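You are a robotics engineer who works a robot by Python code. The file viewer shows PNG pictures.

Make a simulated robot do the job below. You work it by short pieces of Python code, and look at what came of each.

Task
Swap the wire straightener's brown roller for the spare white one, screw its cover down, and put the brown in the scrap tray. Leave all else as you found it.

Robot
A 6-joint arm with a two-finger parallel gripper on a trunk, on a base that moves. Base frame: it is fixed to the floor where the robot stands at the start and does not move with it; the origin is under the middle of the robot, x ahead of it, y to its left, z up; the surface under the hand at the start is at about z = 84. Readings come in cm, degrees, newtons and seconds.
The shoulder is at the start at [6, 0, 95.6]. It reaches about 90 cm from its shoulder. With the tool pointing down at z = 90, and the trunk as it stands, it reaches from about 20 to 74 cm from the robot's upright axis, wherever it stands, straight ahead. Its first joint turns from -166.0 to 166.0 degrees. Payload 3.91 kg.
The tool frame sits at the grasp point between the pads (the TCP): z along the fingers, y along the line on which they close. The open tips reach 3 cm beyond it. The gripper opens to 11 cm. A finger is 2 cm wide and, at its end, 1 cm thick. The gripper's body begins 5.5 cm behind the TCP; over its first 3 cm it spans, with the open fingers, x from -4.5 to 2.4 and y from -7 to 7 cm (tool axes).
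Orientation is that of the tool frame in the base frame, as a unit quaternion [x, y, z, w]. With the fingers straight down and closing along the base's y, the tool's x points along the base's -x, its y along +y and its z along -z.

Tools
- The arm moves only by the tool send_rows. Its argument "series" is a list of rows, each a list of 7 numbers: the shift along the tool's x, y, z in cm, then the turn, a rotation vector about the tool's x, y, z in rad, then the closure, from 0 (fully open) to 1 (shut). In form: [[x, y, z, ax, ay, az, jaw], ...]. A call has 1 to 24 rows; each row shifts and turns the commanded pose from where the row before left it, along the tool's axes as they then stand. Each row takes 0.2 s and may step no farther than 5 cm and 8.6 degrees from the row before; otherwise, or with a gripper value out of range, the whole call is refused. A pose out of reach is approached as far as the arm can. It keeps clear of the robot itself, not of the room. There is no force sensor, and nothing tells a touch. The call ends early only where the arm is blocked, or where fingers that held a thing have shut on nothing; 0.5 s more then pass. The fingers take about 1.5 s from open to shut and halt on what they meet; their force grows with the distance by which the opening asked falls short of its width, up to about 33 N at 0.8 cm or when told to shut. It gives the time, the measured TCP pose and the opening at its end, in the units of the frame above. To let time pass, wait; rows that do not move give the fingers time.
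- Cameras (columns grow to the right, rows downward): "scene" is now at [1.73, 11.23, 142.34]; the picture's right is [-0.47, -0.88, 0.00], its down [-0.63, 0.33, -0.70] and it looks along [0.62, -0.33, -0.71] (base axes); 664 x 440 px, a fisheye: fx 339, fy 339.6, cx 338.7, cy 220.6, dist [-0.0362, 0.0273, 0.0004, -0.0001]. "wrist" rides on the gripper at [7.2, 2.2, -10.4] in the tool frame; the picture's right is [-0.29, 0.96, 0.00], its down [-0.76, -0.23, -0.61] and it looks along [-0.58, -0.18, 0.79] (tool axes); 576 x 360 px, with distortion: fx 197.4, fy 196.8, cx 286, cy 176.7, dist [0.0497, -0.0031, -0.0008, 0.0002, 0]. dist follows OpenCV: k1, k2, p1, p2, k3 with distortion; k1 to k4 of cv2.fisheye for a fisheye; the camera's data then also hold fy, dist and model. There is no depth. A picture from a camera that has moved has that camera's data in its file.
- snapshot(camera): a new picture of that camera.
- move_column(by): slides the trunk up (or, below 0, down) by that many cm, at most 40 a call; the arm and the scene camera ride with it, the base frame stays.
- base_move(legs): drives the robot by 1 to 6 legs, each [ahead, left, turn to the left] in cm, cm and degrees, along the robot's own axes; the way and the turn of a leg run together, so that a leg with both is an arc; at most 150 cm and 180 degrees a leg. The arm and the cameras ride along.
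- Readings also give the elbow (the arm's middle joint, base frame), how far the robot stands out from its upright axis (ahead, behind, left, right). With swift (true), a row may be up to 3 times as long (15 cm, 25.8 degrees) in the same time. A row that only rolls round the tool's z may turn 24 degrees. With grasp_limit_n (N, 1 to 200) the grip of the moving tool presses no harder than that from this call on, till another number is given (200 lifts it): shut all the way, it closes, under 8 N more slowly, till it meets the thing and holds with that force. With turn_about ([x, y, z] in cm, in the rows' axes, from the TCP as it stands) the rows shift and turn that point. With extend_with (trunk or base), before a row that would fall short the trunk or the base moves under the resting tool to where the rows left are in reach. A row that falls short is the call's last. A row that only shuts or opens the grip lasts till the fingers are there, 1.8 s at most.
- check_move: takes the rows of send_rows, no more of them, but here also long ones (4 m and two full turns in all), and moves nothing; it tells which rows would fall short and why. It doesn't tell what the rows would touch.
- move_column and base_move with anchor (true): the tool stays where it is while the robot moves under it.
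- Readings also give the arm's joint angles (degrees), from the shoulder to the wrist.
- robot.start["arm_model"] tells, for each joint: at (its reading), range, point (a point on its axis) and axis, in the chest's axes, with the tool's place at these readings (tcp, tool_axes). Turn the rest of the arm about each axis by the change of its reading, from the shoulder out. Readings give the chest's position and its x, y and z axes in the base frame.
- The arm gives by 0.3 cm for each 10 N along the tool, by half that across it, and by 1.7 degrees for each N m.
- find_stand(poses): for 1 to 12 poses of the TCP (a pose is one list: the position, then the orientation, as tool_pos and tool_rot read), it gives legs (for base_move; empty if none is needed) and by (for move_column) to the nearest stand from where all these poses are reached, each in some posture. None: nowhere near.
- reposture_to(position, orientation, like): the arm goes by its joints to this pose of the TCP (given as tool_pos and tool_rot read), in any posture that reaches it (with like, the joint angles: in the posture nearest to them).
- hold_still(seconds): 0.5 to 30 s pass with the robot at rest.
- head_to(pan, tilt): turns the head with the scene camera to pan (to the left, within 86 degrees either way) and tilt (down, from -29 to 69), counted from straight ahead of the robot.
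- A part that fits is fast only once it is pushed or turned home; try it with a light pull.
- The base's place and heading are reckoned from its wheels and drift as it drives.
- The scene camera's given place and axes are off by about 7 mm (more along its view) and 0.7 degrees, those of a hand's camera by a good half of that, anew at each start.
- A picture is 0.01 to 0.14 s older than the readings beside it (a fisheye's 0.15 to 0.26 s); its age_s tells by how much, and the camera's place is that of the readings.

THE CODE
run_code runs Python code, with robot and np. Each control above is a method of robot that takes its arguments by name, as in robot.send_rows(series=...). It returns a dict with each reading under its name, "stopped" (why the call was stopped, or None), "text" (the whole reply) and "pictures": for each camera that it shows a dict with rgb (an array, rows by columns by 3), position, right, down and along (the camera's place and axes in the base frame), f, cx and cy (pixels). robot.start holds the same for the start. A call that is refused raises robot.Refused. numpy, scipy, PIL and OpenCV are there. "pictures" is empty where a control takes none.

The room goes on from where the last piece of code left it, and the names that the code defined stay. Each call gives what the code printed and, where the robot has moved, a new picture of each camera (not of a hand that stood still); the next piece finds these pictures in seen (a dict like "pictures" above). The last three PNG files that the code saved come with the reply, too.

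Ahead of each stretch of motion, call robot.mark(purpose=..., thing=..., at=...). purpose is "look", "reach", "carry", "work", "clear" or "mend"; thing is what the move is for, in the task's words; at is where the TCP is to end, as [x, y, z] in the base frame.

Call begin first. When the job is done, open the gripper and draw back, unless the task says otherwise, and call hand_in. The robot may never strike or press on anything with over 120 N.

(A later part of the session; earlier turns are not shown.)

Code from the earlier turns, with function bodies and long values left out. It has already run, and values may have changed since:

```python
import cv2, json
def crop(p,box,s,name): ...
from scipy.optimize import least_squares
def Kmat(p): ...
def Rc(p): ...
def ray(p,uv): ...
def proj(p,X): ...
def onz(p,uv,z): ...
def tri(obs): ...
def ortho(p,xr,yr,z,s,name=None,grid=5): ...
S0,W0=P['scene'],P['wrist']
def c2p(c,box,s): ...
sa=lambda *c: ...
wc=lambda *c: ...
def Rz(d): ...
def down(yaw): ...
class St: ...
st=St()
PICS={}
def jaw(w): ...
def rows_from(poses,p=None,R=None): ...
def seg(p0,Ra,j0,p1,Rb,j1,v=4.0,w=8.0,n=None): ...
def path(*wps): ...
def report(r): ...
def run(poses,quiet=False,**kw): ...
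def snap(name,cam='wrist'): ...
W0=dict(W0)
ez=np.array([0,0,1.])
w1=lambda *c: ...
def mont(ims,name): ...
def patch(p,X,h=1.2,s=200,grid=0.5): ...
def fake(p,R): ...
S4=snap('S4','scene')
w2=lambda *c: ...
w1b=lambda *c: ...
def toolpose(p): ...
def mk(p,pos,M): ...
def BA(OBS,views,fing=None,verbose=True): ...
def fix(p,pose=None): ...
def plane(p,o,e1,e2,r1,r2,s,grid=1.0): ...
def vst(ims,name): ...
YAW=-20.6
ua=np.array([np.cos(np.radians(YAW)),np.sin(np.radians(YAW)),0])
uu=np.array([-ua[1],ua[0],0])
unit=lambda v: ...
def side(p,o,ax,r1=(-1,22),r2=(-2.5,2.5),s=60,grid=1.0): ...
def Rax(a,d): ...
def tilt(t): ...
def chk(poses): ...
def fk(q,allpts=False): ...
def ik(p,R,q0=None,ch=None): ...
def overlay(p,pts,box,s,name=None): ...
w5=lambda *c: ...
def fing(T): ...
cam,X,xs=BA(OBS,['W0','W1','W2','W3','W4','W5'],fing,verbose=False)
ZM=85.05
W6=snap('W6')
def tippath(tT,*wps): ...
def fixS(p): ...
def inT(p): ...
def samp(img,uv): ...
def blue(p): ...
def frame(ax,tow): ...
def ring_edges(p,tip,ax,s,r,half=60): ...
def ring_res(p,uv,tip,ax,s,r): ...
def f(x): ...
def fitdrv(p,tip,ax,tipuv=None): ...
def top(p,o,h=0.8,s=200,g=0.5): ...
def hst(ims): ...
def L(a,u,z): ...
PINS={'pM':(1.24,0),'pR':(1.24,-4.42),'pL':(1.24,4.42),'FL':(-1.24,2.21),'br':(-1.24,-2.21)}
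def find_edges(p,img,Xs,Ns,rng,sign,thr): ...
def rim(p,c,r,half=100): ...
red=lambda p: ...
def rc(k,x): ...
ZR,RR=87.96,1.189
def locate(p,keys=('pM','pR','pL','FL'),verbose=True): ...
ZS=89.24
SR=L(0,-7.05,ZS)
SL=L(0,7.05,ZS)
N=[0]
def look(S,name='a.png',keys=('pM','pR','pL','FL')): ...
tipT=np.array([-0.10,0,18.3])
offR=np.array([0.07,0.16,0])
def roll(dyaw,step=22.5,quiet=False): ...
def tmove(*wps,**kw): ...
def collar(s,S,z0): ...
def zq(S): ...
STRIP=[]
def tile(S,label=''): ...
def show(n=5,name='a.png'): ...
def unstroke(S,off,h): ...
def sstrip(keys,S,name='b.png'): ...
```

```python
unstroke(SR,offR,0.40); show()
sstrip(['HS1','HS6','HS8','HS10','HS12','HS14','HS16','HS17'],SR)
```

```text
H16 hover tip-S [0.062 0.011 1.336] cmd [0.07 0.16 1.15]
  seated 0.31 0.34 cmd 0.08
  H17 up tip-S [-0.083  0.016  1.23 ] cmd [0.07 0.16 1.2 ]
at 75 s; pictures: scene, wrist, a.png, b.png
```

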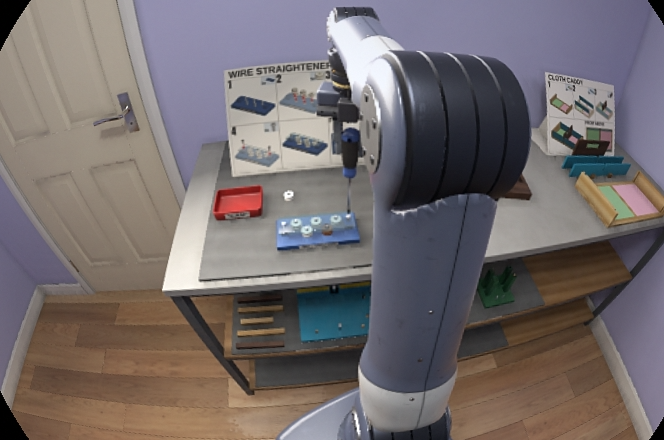

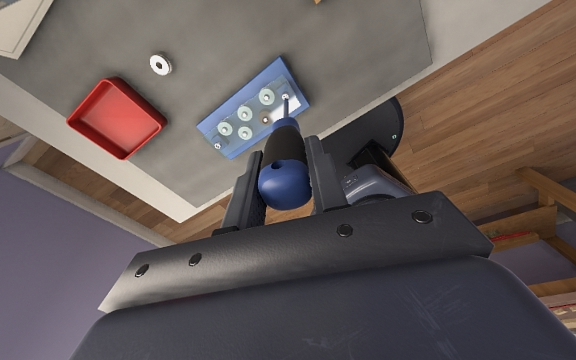

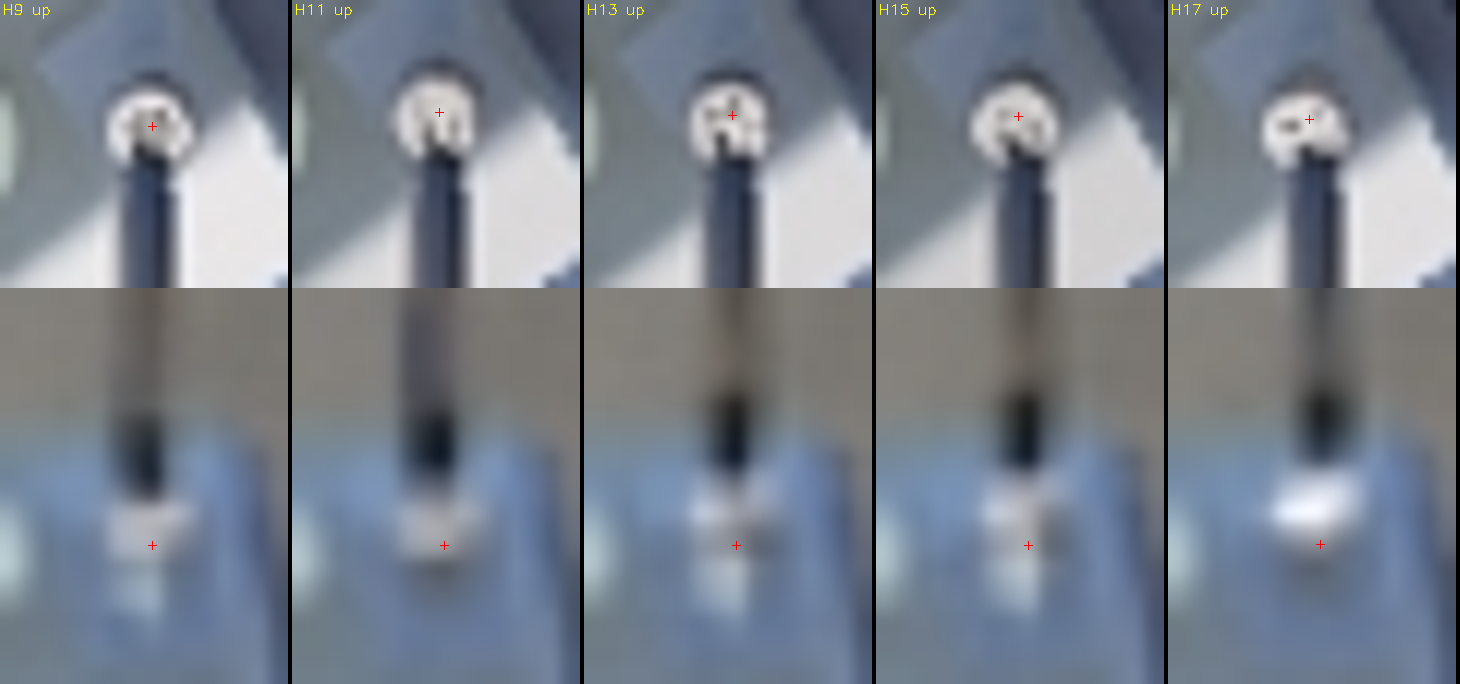

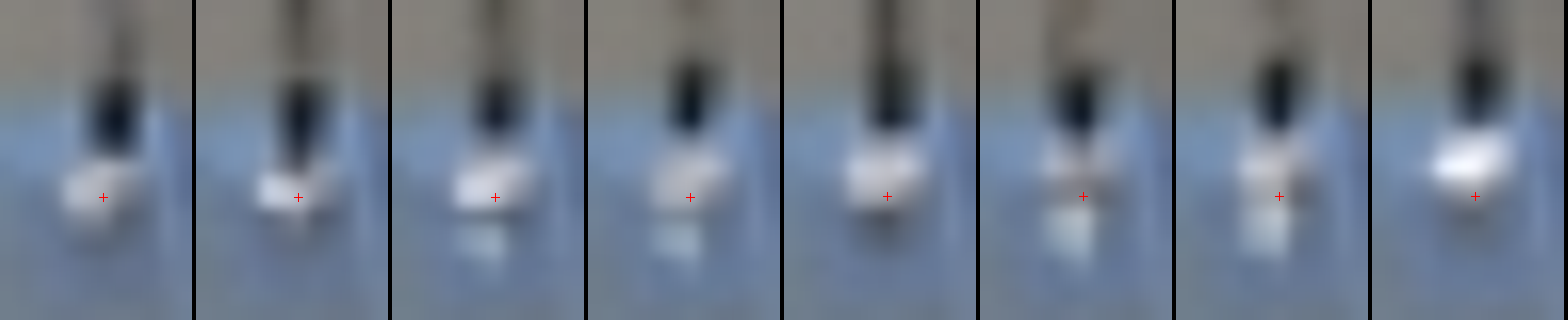

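```python
robot.mark(purpose='carry',thing="screwdriver to the cover's left screw",at=(SL+ez*18.9).tolist())
offL=np.array([0.05,0.12,0]); y0=st.yaw; y1=YAW-90; wps=[]
for t in np.arange(1,13)/12:
    s=t*t*(3-2*t); wps.append(dict(p=(SR+offR+ez*1.2)*(1-s)+(SL+offL+ez*0.7)*s+ez*1.2*np.sin(np.pi*t),yaw=y0+(y1-y0)*t,n=1))
tmove(*wps,swift=True); e=look(SL)
overlay(fix(PICS['H%d'%N[0]],locate(PICS['H%d'%N[0]])),{'':SR+ez*0.4,' ':SR-ez*1.15},(290,150,330,190),15,'b.png');
```

```text
t 77.5 cmd [ 52.703  -2.395 108.24 ] err [ 0.037  0.055 -0.06 ] roterr [0.    0.    0.331] w 3.12 q [3.0, 25.5, 0.0, 61.3, -0.1, 93.2, 107.2] stopped None
loc [ 0.043 -0.044 -0.004 -2.117] n 41 med 0.19452446988273325
H18 tip-target [0.101 0.068 0.673]  cmd tip-target [0.05 0.12 0.7 ]
loc [ 0.043 -0.044 -0.004 -2.117] n 41 med 0.19452446988273325
at 77 s; pictures: scene, wrist, a.png, b.png
```

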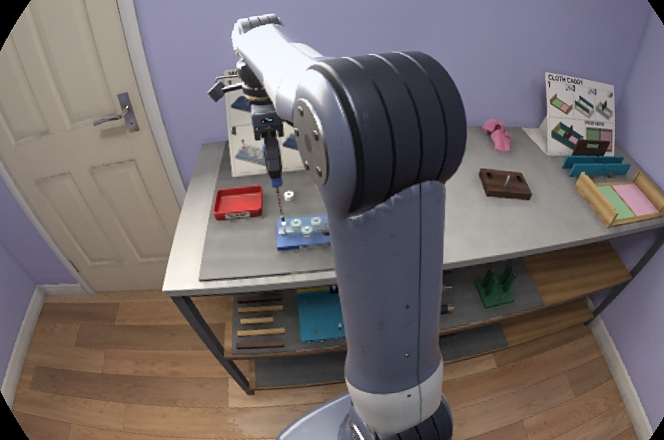

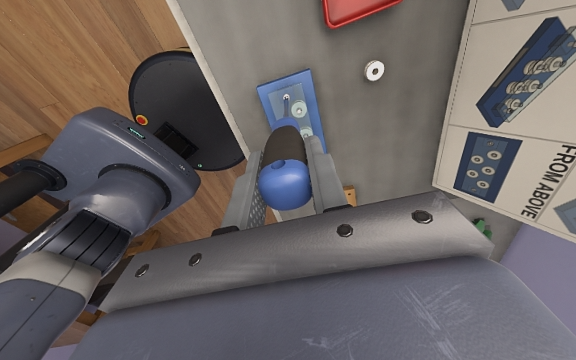

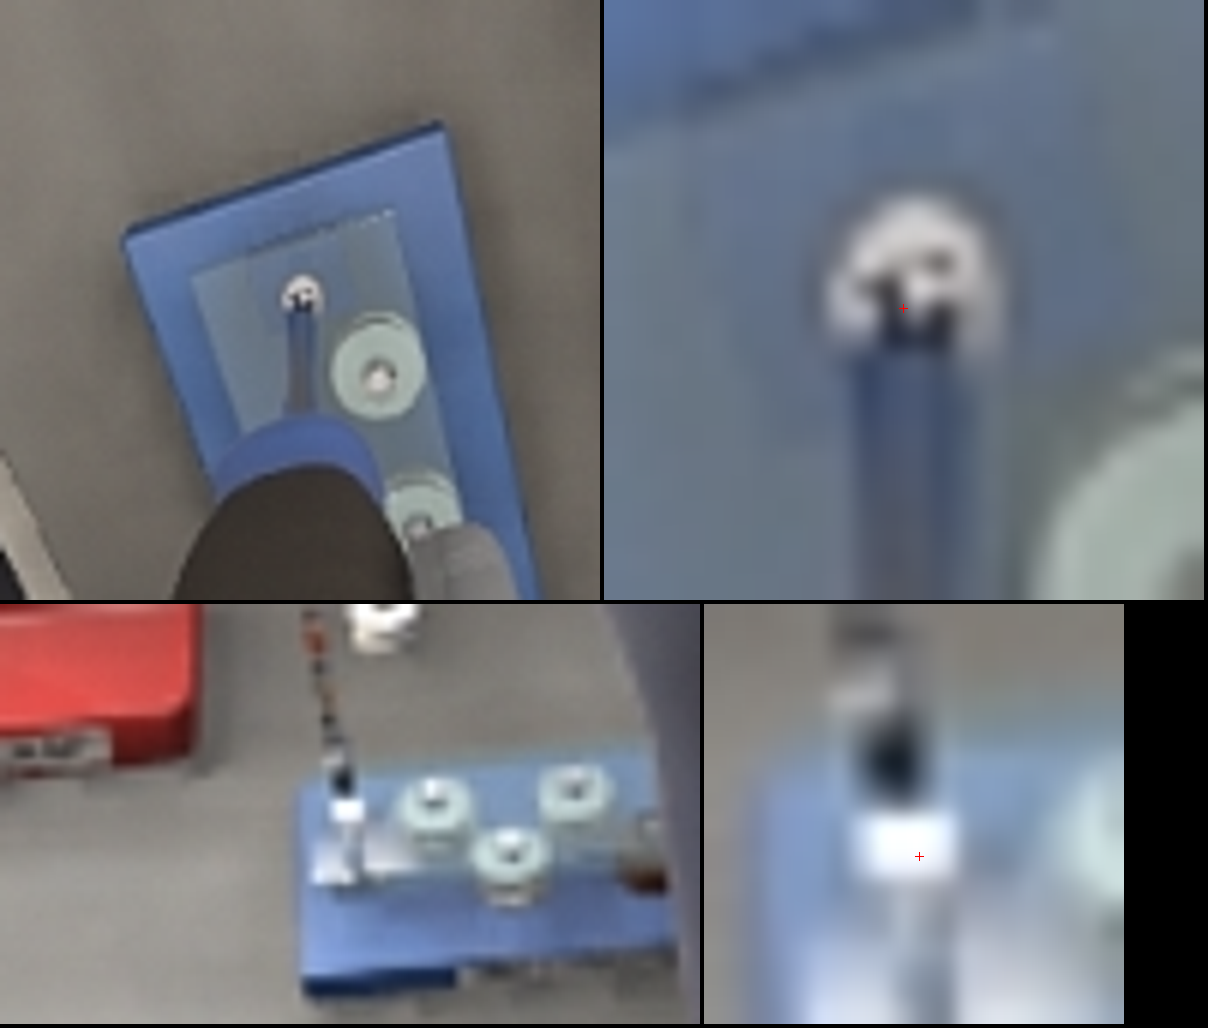

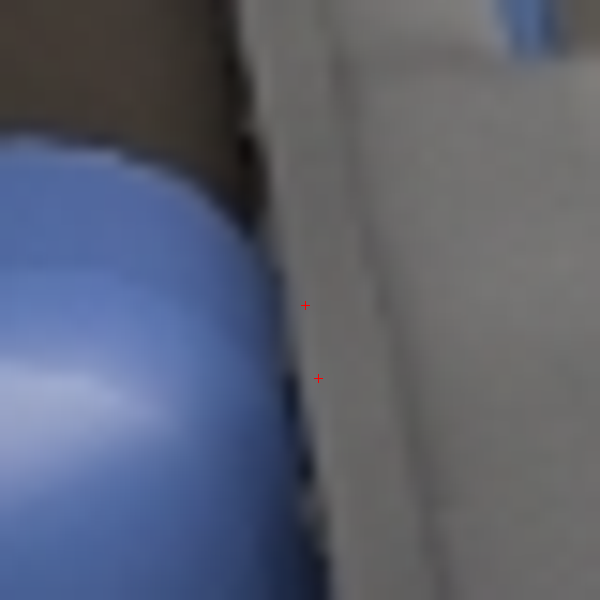

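```python
MASK=np.zeros((360,576),np.uint8)
cv2.fillPoly(MASK,[np.array([(281,95),(291,95),(292,113),(302,118),(310,132),(322,133),(337,152),(352,200),(445,186),(500,240),(575,359),(0,359),(100,305),(130,245),(214,226),(230,175),(246,149),(259,146),(268,120),(281,113)])],1)
USEMASK=[True]
def locate(p,keys=('pM','pR','pL','FL'),verbose=True):
    q0,Q0=toolpose(p); x=np.zeros(4); img=red(p)
    pose=lambda x:(q0+x[:3],Rz(x[3])*Q0)
    for it,rng in enumerate([3.5,2,2]):
        c=fix(p,pose(x)); D=[]
        for k in keys:
            Xs,N_=rim(c,L(*PINS[k],ZR),RR,110); e,n,ok=find_edges(c,img,Xs,N_,rng,-1,8)
            if USEMASK[0]: ok&=samp(MASK.astype(float),e)<0.1
            if ok.any(): D.append((Xs[ok],e[ok],n[ok]))
        if not D: print('no edges'); return pose(x)
        Xs,e,n=[np.vstack(a) for a in zip(*D)]
        def f(x):
            r=((proj(fix(p,pose(x)),Xs)-e)*n).sum(1)/0.4; return np.r_[np.sign(r)*np.sqrt(np.log1p(r*r)),x[:2]/0.3,x[2]/0.05,(x[3]+0.1)/0.12]
        s=least_squares(f,x); x=s.x
    if verbose: print('loc',x,'n',len(e),'med',np.median(np.abs(s.fun[:-4]))*0.4)
    return pose(x)
q,R=locate(PICS['H18']); e=q+R.apply(tipT)-SL; print(e)
assert np.hypot(*e[:2])<0.2
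offL[:2]-=e[:2]; print(offL)
robot.mark(purpose='work',thing="cover's left screw",at=(SL+ez*18.0).tolist())
tmove(dict(p=SL+offL+ez*0.2,n=1),dict(p=SL+offL-ez*0.35,n=2)); tile(SL,'seated')
roll(274); tile(SL,'turned')
tmove(dict(p=SL+offL+ez*0.05,yaw=st.yaw-4,n=1),dict(p=SL+offL+ez*0.8,n=1)); tile(SL,'up'); show(3)
```

```text
loc [-0.083 -0.047  0.    -0.101] n 10 med 0.10450867007844995
[-0.022  0.063  0.678]
[0.072 0.057 0.   ]
t 78.3 cmd [ 52.725  -2.458 107.19 ] err [-0.035 -0.072  0.11 ] roterr [ 0.065 -0.094  0.65 ] w 3.12 q [3.1, 25.5, 0.0, 62.7, -0.1, 91.7, 107.0] stopped None
  H19 seated tip-S [-0.068 -0.082 -0.198] cmd [ 0.072  0.057 -0.35 ]
t 81.4 cmd [ 52.786  -2.58  107.19 ] err [-0.066 -0.07   0.14 ] roterr [-0.26  -0.194  0.162] w 3.12 q [3.2, 25.5, 0.0, 62.5, -0.1, 91.7, -166.8] stopped None
  H20 turned tip-S [-0.058 -0.038 -0.126] cmd [ 0.072  0.057 -0.35 ]
t 82.3 cmd [ 52.784  -2.587 108.34 ] err [-0.114  0.027 -0.11 ] roterr [-0.226  0.041  0.318] w 3.12 q [3.1, 25.5, 0.0, 61.0, -0.1, 93.5, -162.9] stopped None
  H21 up tip-S [-0.114  0.064  0.789] cmd [0.072 0.057 0.8  ]
at 82 s; pictures: scene, wrist, a.png
```

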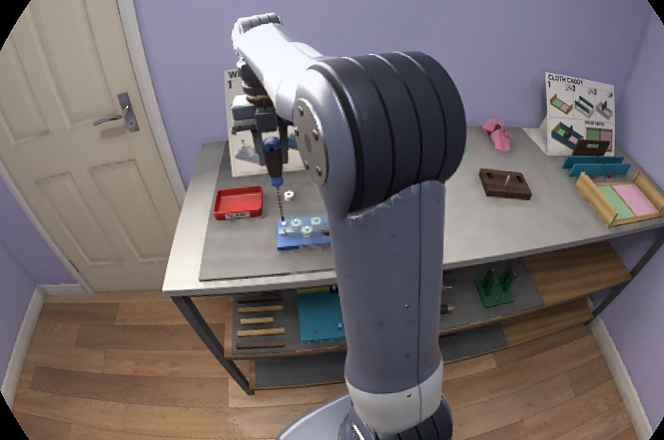

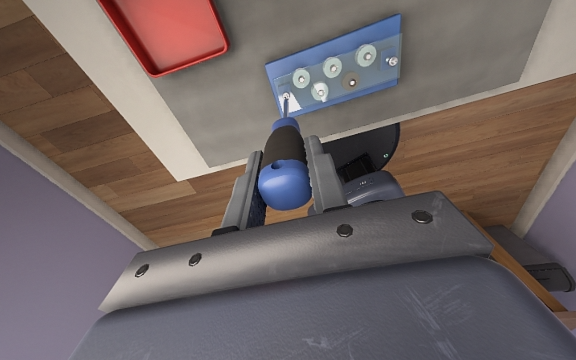

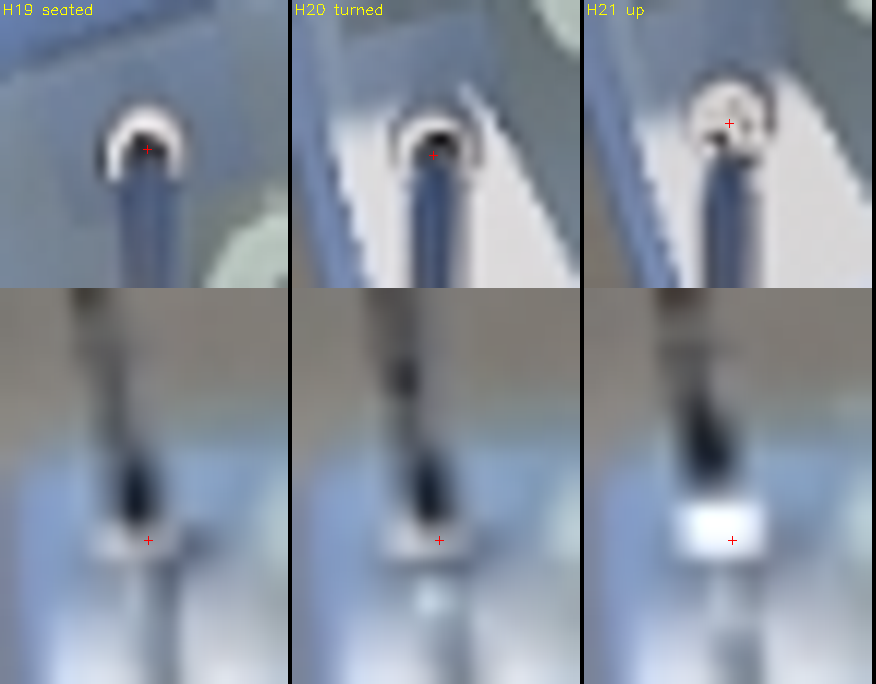

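```python
c=fix(PICS['H21'],locate(PICS['H21']))
vst([hst([overlay(PICS[k],{},(276,88,296,122),13) for k in ['H17','H18','H19','H20','H21']]),overlay(c,{'':SR+ez*0.4,' ':SR-ez*1.15},(372,46,408,76),18)],'a.png')
```

```text
loc [ 0.025  0.066  0.008 -0.127] n 92 med 0.09931349246485377
at 82 s; pictures: a.png
```

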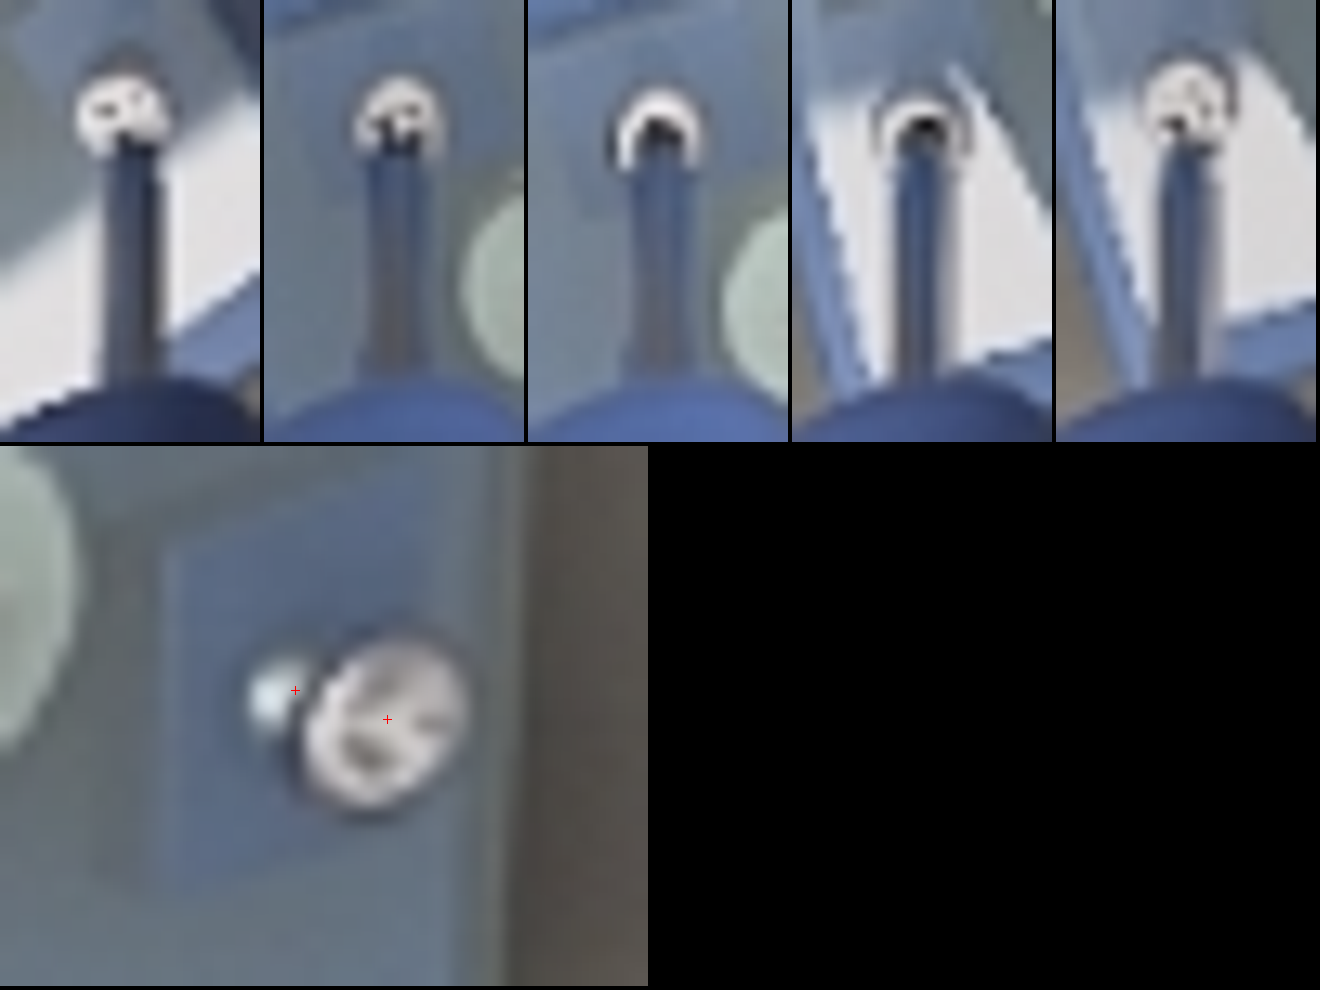

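```python
offL=np.array([0.11,0.09,0])
for h in (0.04,0.10,0.16): unstroke(SL,offL,h)
show(4); sstrip(['H'+'S%d'%i for i in (18,22,24,26,27)],SL)
```

```text
H22 hover tip-S [-0.079 -0.056  0.756] cmd [0.072 0.057 0.8  ]
  seated -0.08 -0.05 cmd -0.28
  H23 up tip-S [-0.058  0.129  0.816] cmd [0.11 0.09 0.84]
  H24 hover tip-S [-0.054  0.039  0.819] cmd [0.11 0.09 0.84]
  seated 0.02 -0.08 cmd -0.22
  H25 up tip-S [-0.024  0.141  0.926] cmd [0.11 0.09 0.9 ]
  H26 hover tip-S [0.074 0.106 0.877] cmd [0.11 0.09 0.9 ]
  seated 0.08 0.15 cmd -0.16
  H27 up tip-S [-0.074  0.097  0.911] cmd [0.11 0.09 0.96]
at 105 s; pictures: scene, wrist, a.png, b.png
```

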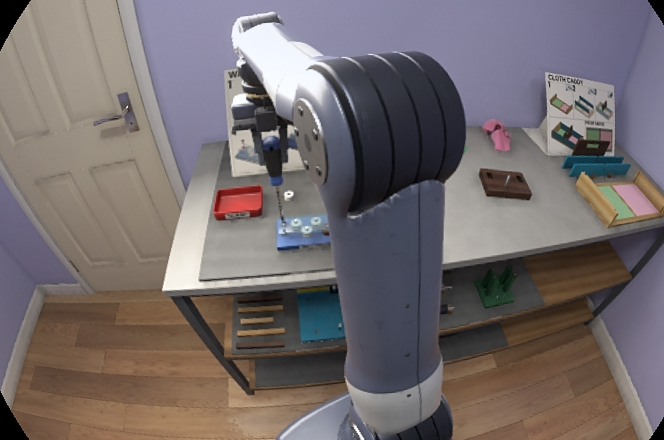

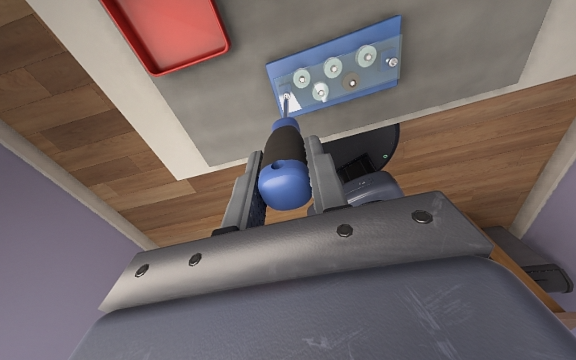

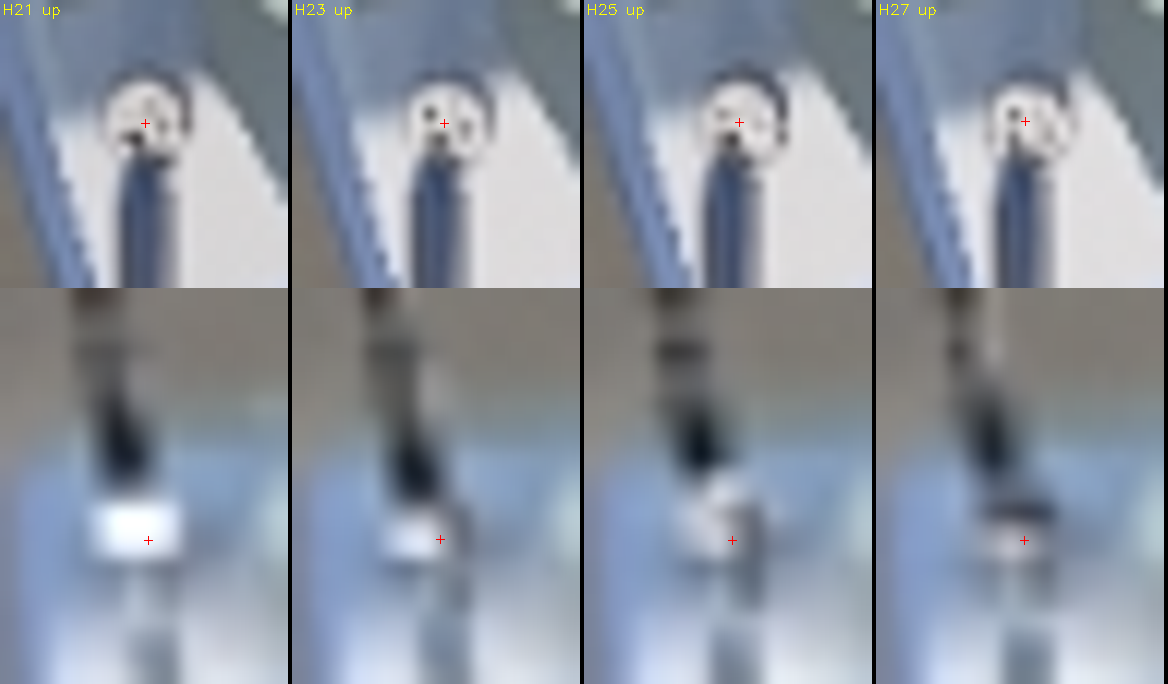

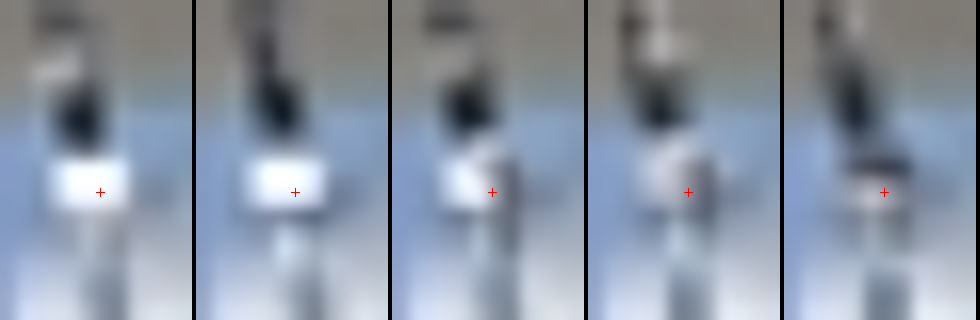

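```python
for h in (0.24,0.31,0.37): unstroke(SL,offL,h)
show(4); sstrip(['H'+'S%d'%i for i in (18,22,24,26,28,30,32,33)],SL)
```

```text
H28 hover tip-S [-0.015  0.006  0.923] cmd [0.11 0.09 0.96]
  seated 0.12 0.17 cmd -0.08
  H29 up tip-S [-0.079  0.139  1.056] cmd [0.11 0.09 1.04]
  H30 hover tip-S [ 0.009 -0.048  0.993] cmd [0.11 0.09 1.04]
  seated 0.21 0.17 cmd -0.01
  H31 up tip-S [-0.063  0.092  1.151] cmd [0.11 0.09 1.11]
  H32 hover tip-S [0.027 0.08  1.158] cmd [0.11 0.09 1.11]
  seated 0.35 0.18 cmd 0.05
  H33 up tip-S [-0.089  0.074  1.228] cmd [0.11 0.09 1.17]
at 128 s; pictures: scene, wrist, a.png, b.png
```

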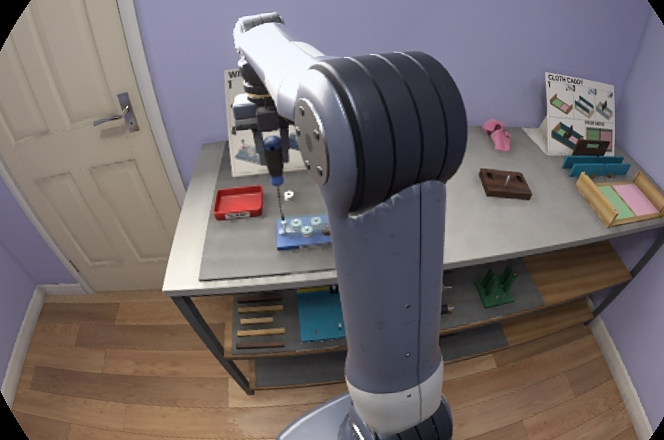

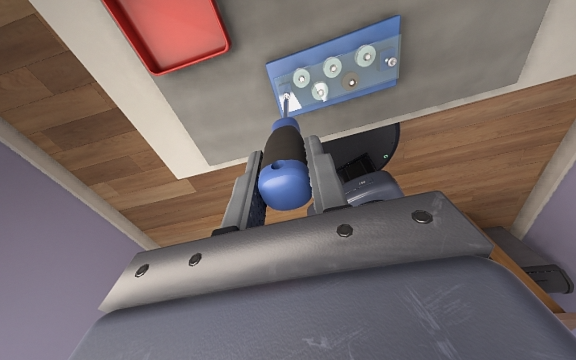

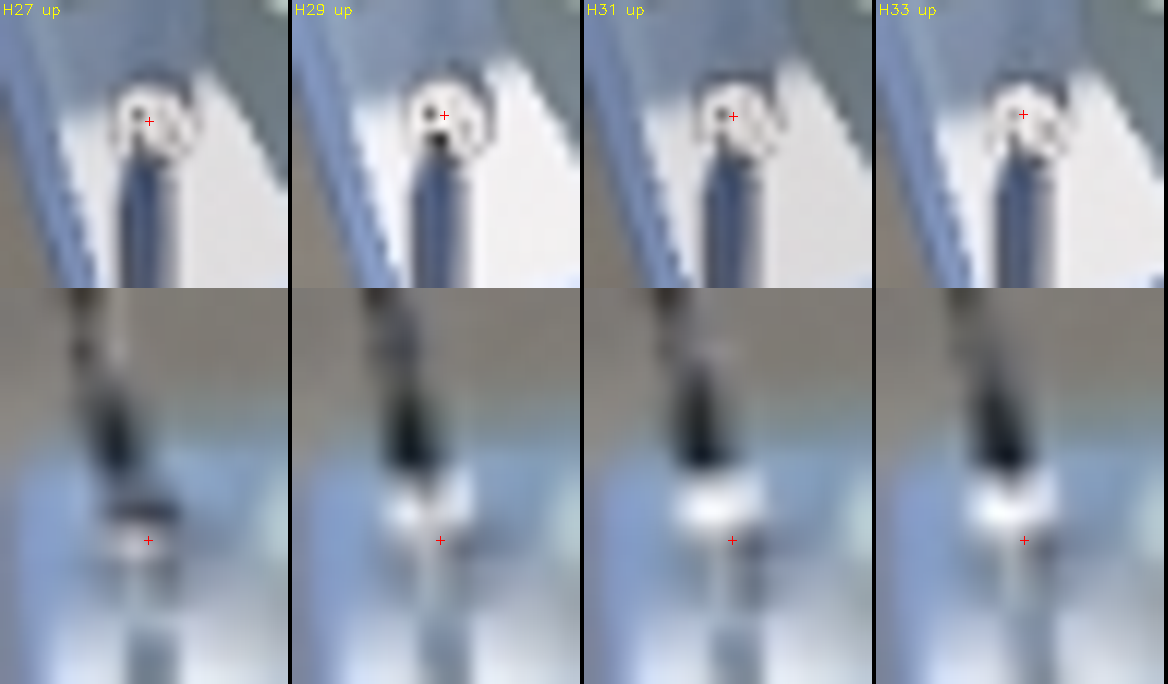

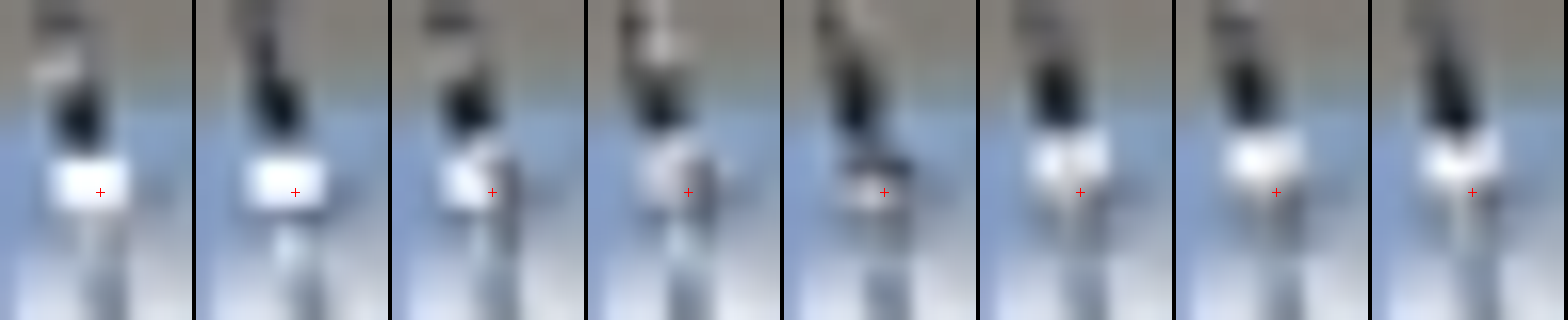

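```python
unstroke(SL,offL,0.40)
show(4); sstrip(['H'+'S%d'%i for i in (18,28,30,32,33,34,35)],SL)
```

```text
H34 hover tip-S [-0.033 -0.034  1.202] cmd [0.11 0.09 1.17]
  seated 0.29 0.27 cmd 0.08
  H35 up tip-S [-0.104  0.152  1.227] cmd [0.11 0.09 1.2 ]
at 135 s; pictures: scene, wrist, a.png, b.png
```

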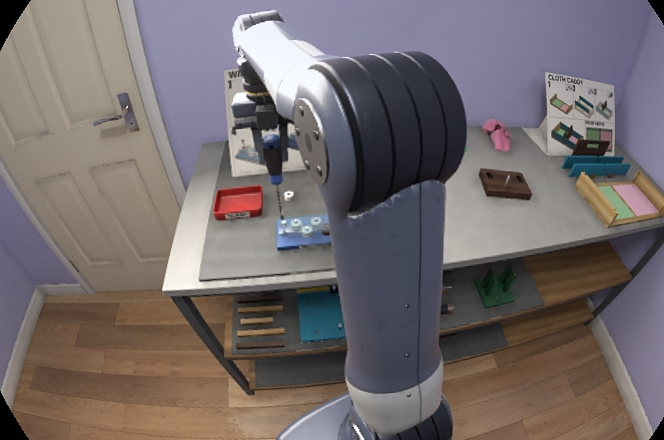

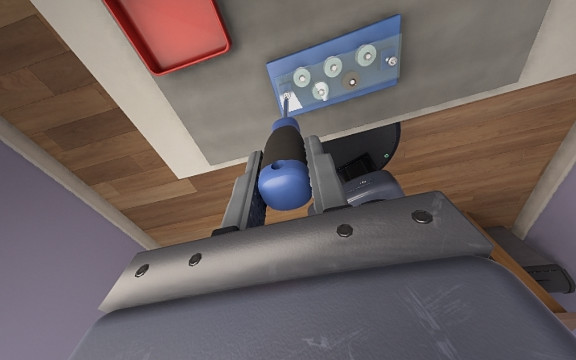

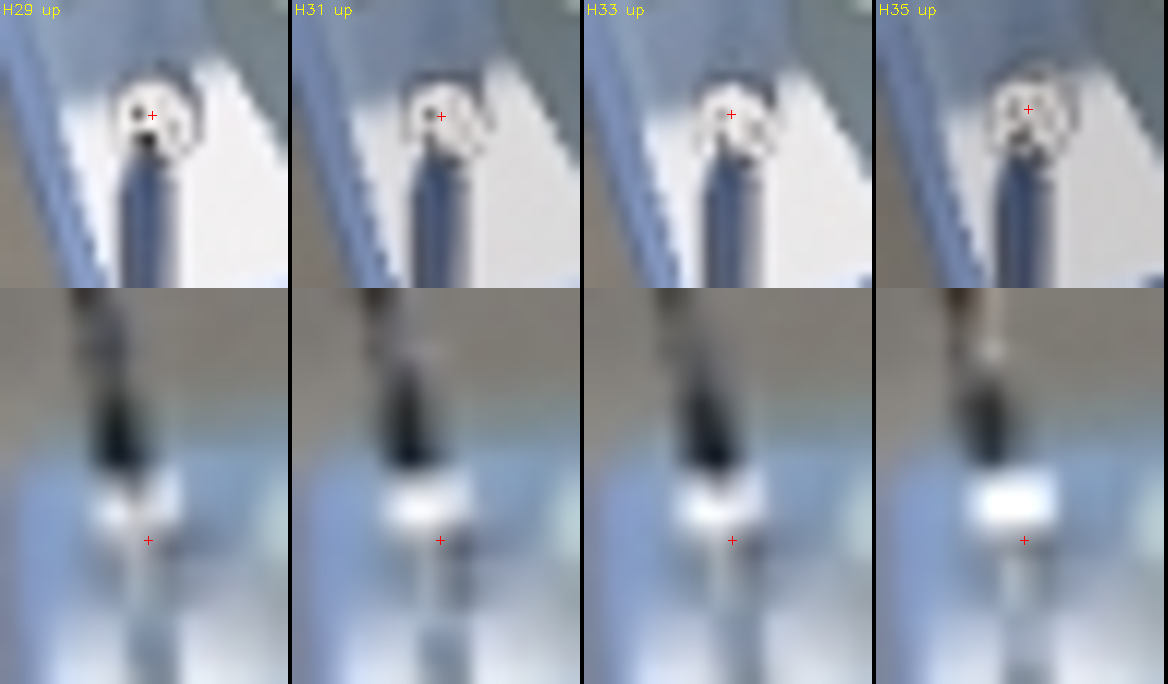

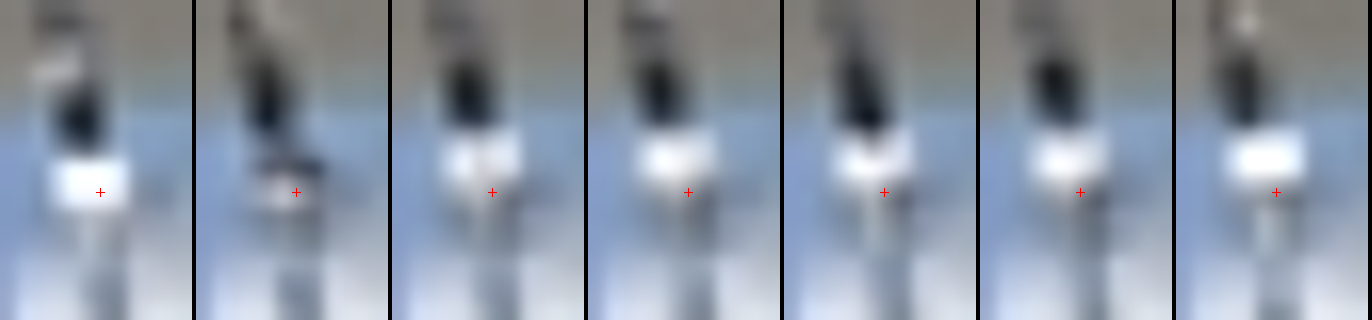

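```python
avg=np.mean([np.asarray(PICS[k]['rgb']).astype(float) for k in ['S4']+['HS%d'%i for i in range(1,18)]],0)
A=dict(S4); A['rgb']=avg
vst([overlay(A,{},(228,118,284,170),14),],'a.png')
vst([overlay(PICS['H3'],{},(390,170,576,300),7)],'b.png')
vst([overlay(PICS['H22'],{},(420,0,576,150),6)],'c.png')
```

```text
at 135 s; pictures: a.png, b.png, c.png
```

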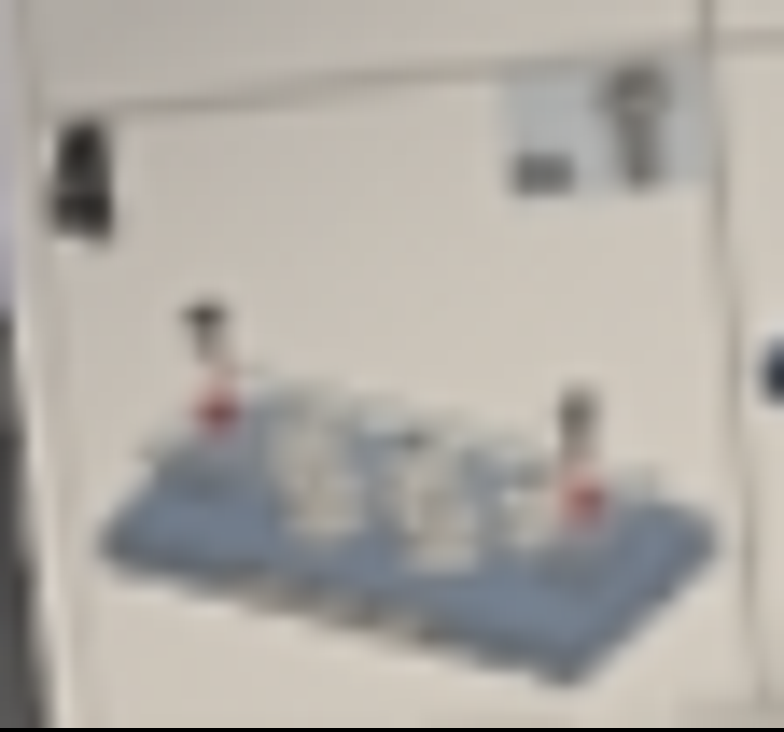

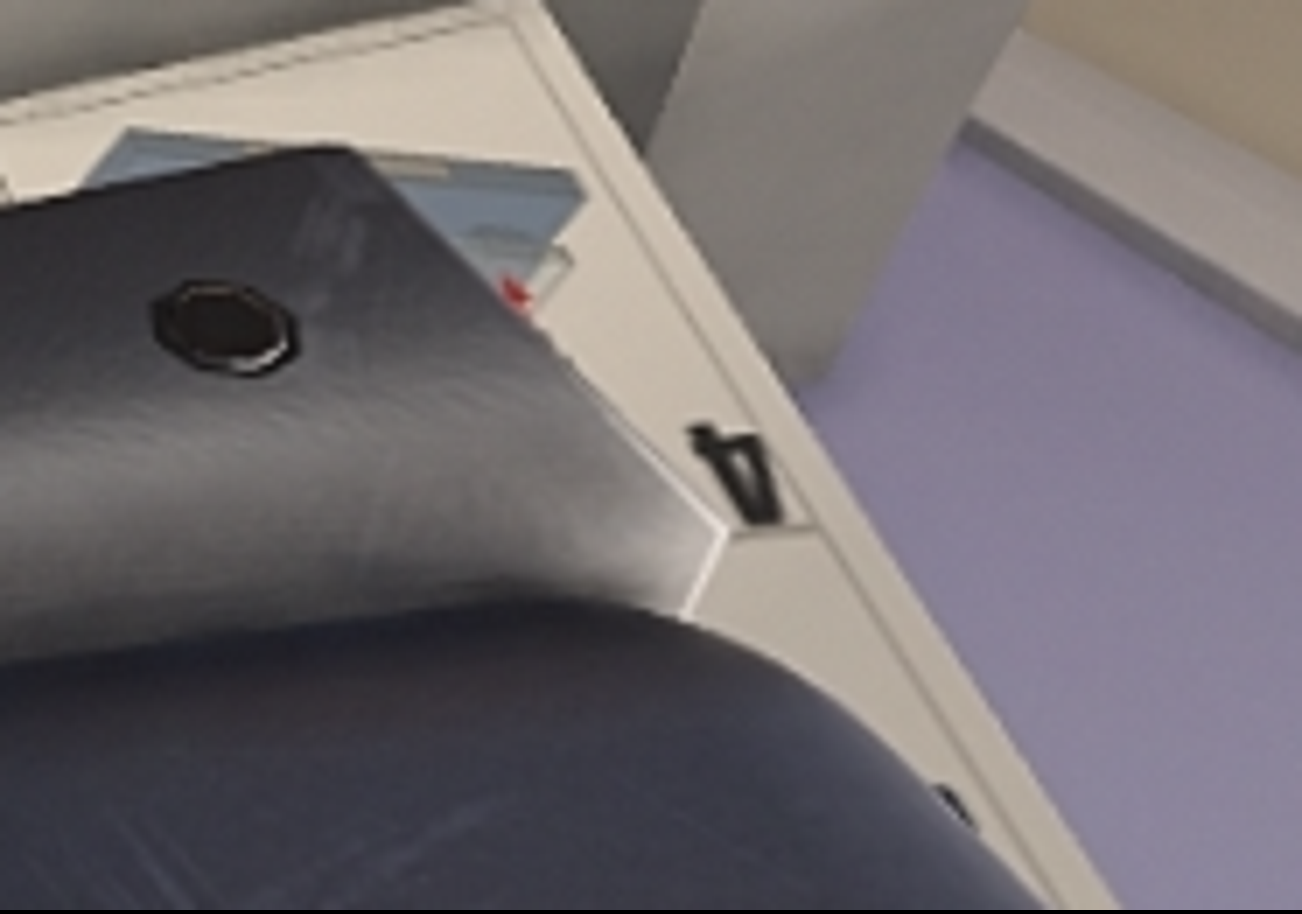

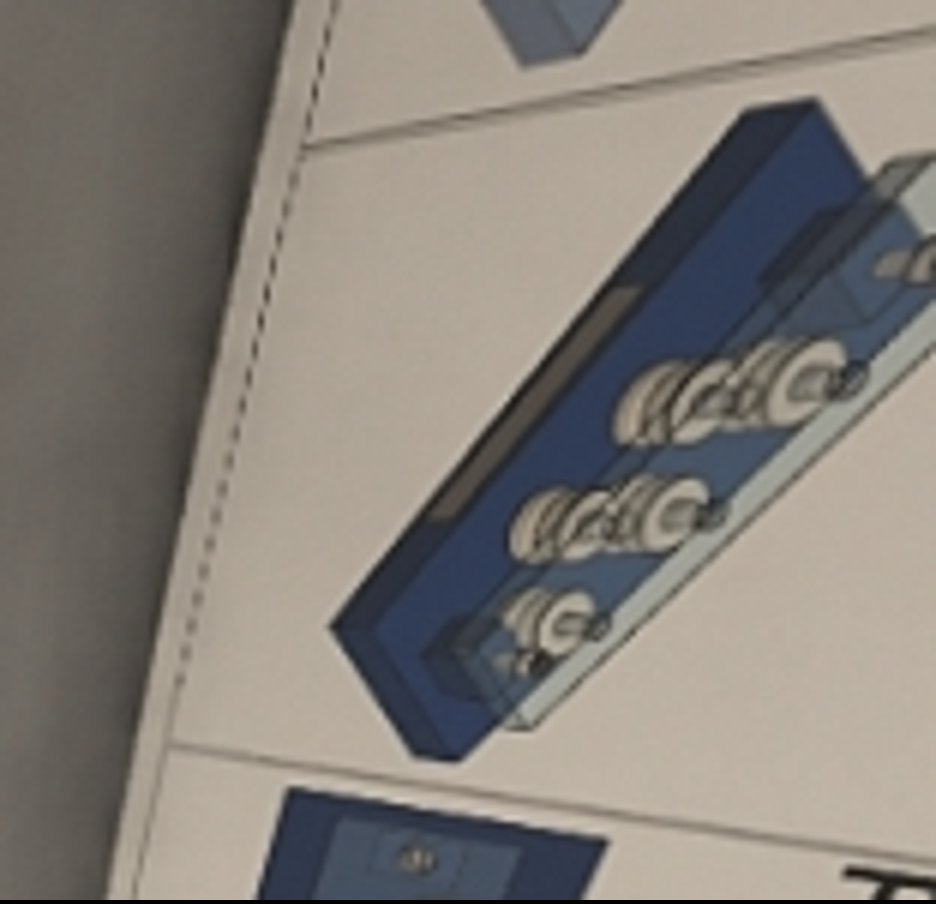

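```python
c3=fix(PICS['H3']); Sf=fixS(S0)
four,res=tri([(c3,c2p((738,470),(390,170),7)),(Sf,c2p((82,182),(228,118),14))]); bl=onz(c3,c2p((525,-8),(390,170),7),ZM); br_=onz(cam['W4'],w2(1280,119),ZM)
nS=unit(np.cross(br_-bl,four-bl)); d=ray(Sf,c2p((637,125),(228,118),14)); th=Sf['position']+d*((bl-Sf['position'])@nS)/(d@nS); print(four,res,bl,br_,nS,th)
best=None
for y in range(-10,-110,-10):
    u=proj(fix(W0,(st.p,down(y))),th); print(y,u)
```

```text
[85.836 -0.847 96.297] [array([0.3, 0.4]), array([0. , 0.3])] [80.757  2.917 85.05 ] [ 65.645 -36.854  85.05 ] [-0.822  0.312  0.476] [ 81.864 -11.297  96.294]
-10 [312.501 255.953]
-20 [338.461 252.118]
-30 [365.129 245.596]
-40 [392.909 235.989]
-50 [422.267 222.67 ]
-60 [453.763 204.69 ]
-70 [488.085 180.623]
-80 [526.085 148.314]
-90 [568.772 104.463]
-100 [617.152  44.   ]
at 135 s; pictures: none, as the robot has not moved
```

```python
def unstroke(S,off,h,back=270):
    if back: roll(-back,quiet=True)
    e=tile(S,'hover'); STRIP.pop()
    o=off.copy()
    if np.hypot(*e[:2])>0.25: raise RuntimeError('off centre')
    if np.hypot(*e[:2])>0.07: o[:2]-=e[:2]*0.7
    tmove(dict(p=S+o+ez*(h+0.15),n=1),dict(p=S+o+ez*(h-0.32),n=2),quiet=True); z0=toolpose(snap('A%d'%N[0]))[0][2]
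    roll(274,quiet=True); z1=toolpose(snap('B%d'%N[0]))[0][2]; print('  seated',round(z0-tipT[2]-ZS,2),round(z1-tipT[2]-ZS,2),'cmd',round(h-0.32,2))
    tmove(dict(p=S+off+ez*(h+0.05),yaw=st.yaw-4,n=1),dict(p=S+off+ez*(h+0.8),n=1),quiet=True); tile(S,'up')
roll(-238,24,quiet=True); WS=snap('WS')
unstroke(SL,offL,0.47,back=32)
show(4); sstrip(['H'+'S%d'%i for i in (18,22,24,32,34,36,37)],SL)
e1=unit(br_-bl); e2=np.cross(nS,e1)
vst([plane(fix(WS),th,e1,e2,(-4,3),(-9,2),90,1)],'c.png')
```

```text
H36 hover tip-S [-0.134 -0.017  1.241] cmd [0.11 0.09 1.2 ]
  seated 0.35 0.34 cmd 0.15
  H37 up tip-S [0.088 0.138 1.36 ] cmd [0.11 0.09 1.27]
at 144 s; pictures: scene, wrist, a.png, b.png, c.png
```

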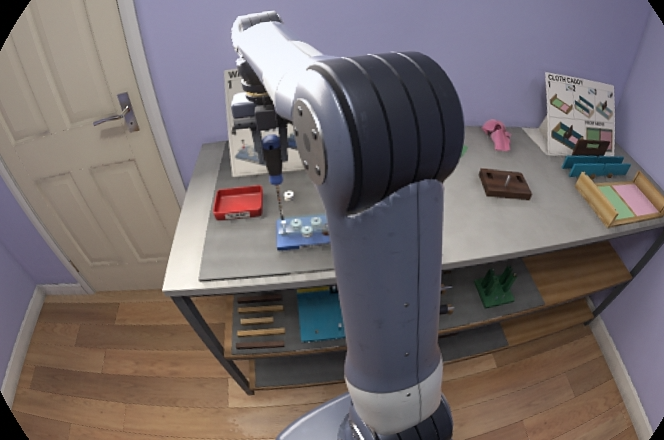

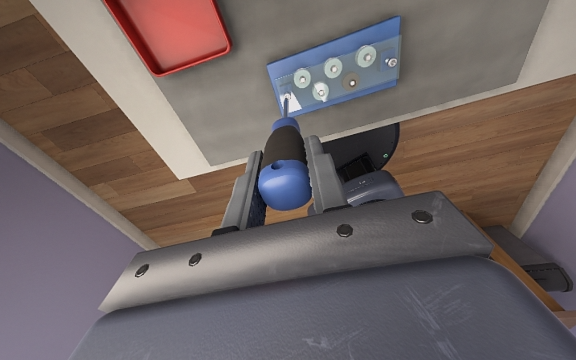

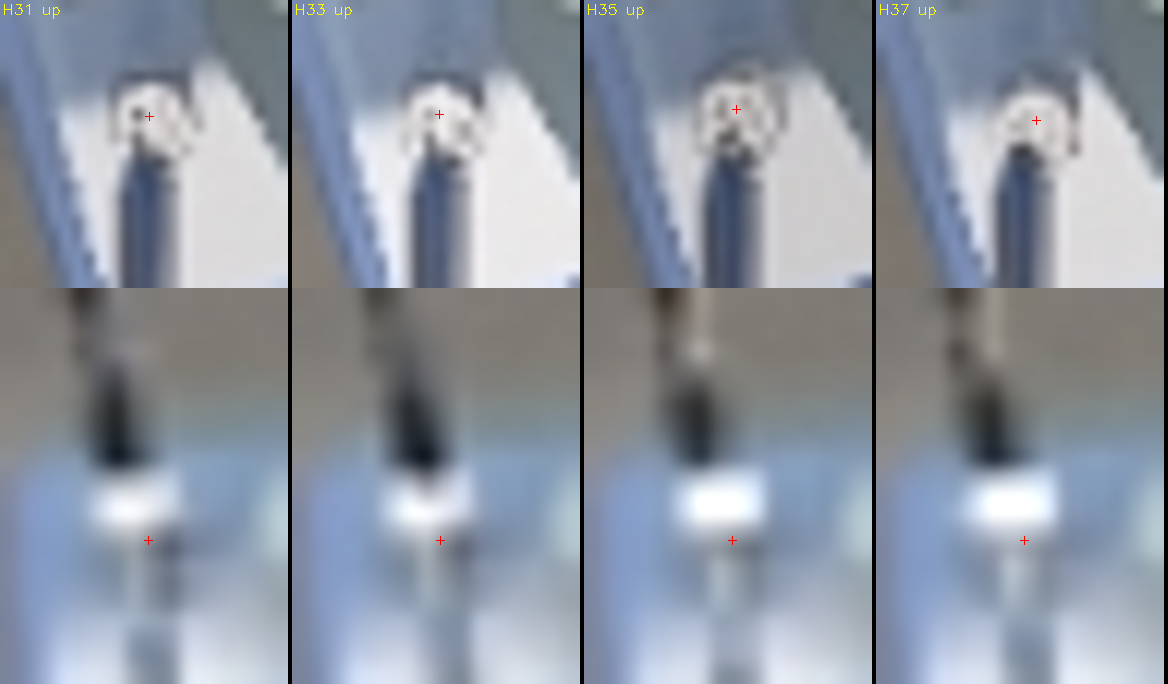

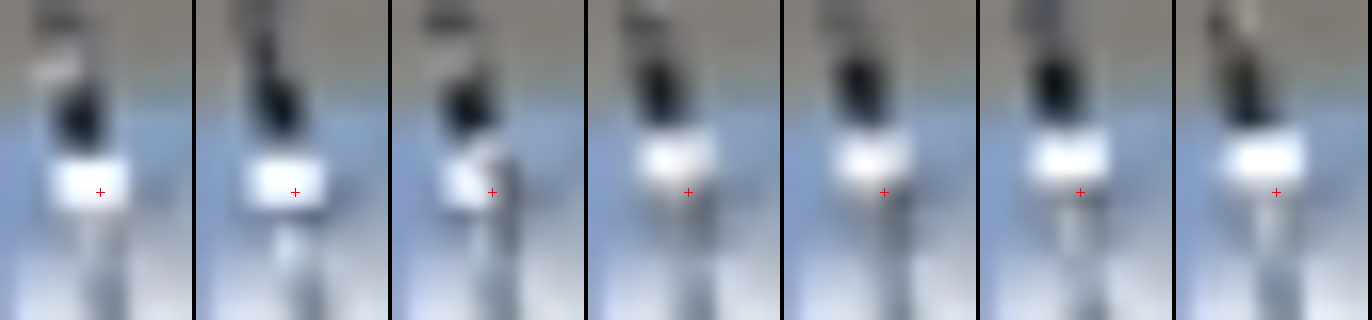

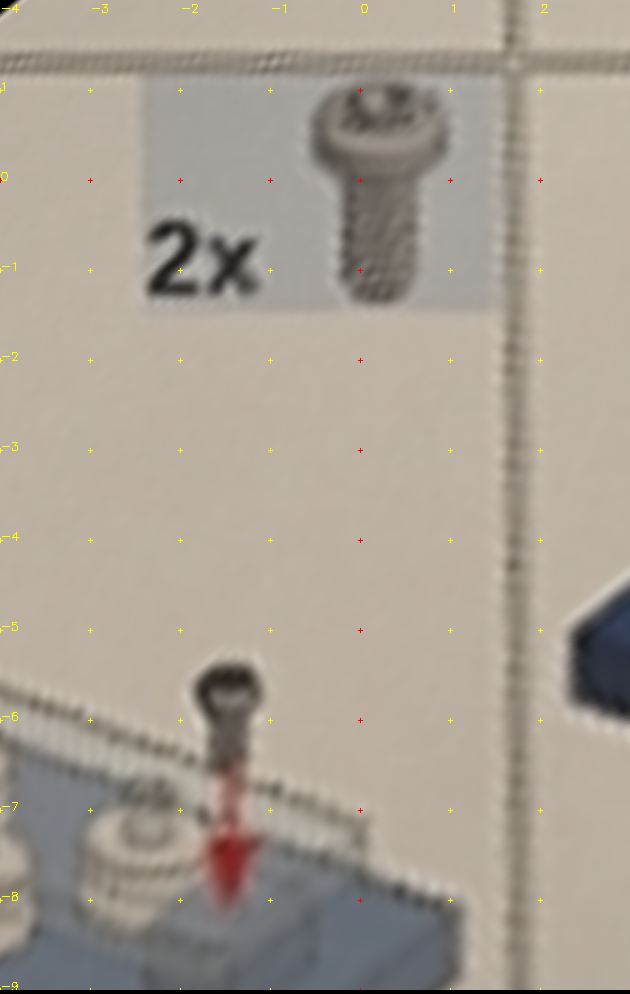

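```python
c5=cam['W5']; c6=fix(W6)
vst([plane(c5,L(0,-8.18,88),ua,ez,(-3.2,3.2),(-0.8,1.6),200,0.5),plane(cam['W0'],L(-2.47,-5,88),-uu,ez,(-3.2,3.6),(-0.8,1.6),200,0.5)],'a.png')
vst([plane(fix(PICS['H22']),th,e1,e2,(1,15),(-12,-2),95,0)],'b.png')
print(tri([(c5,w5(365,245)),(cam['W1'],w1(283,548))]),tri([(c5,w5(572,180)),(cam['W1'],w1(283,548))]),tri([(c5,w5(365,245)),(cam['W1'],w1(196,400))]))
```

```text
(array([ 47.491, -17.002,  88.511]), [array([ 8.3, -6.6]), array([-12.9,  -8.9])]) (array([ 48.436, -17.074,  87.989]), [array([ 0.4, -0.3]), array([-0.6, -0.4])]) (array([ 46.334, -16.241,  88.09 ]), [array([ 0.4, -0.2]), array([-0.7, -0.5])])
at 144 s; pictures: a.png, b.png
```

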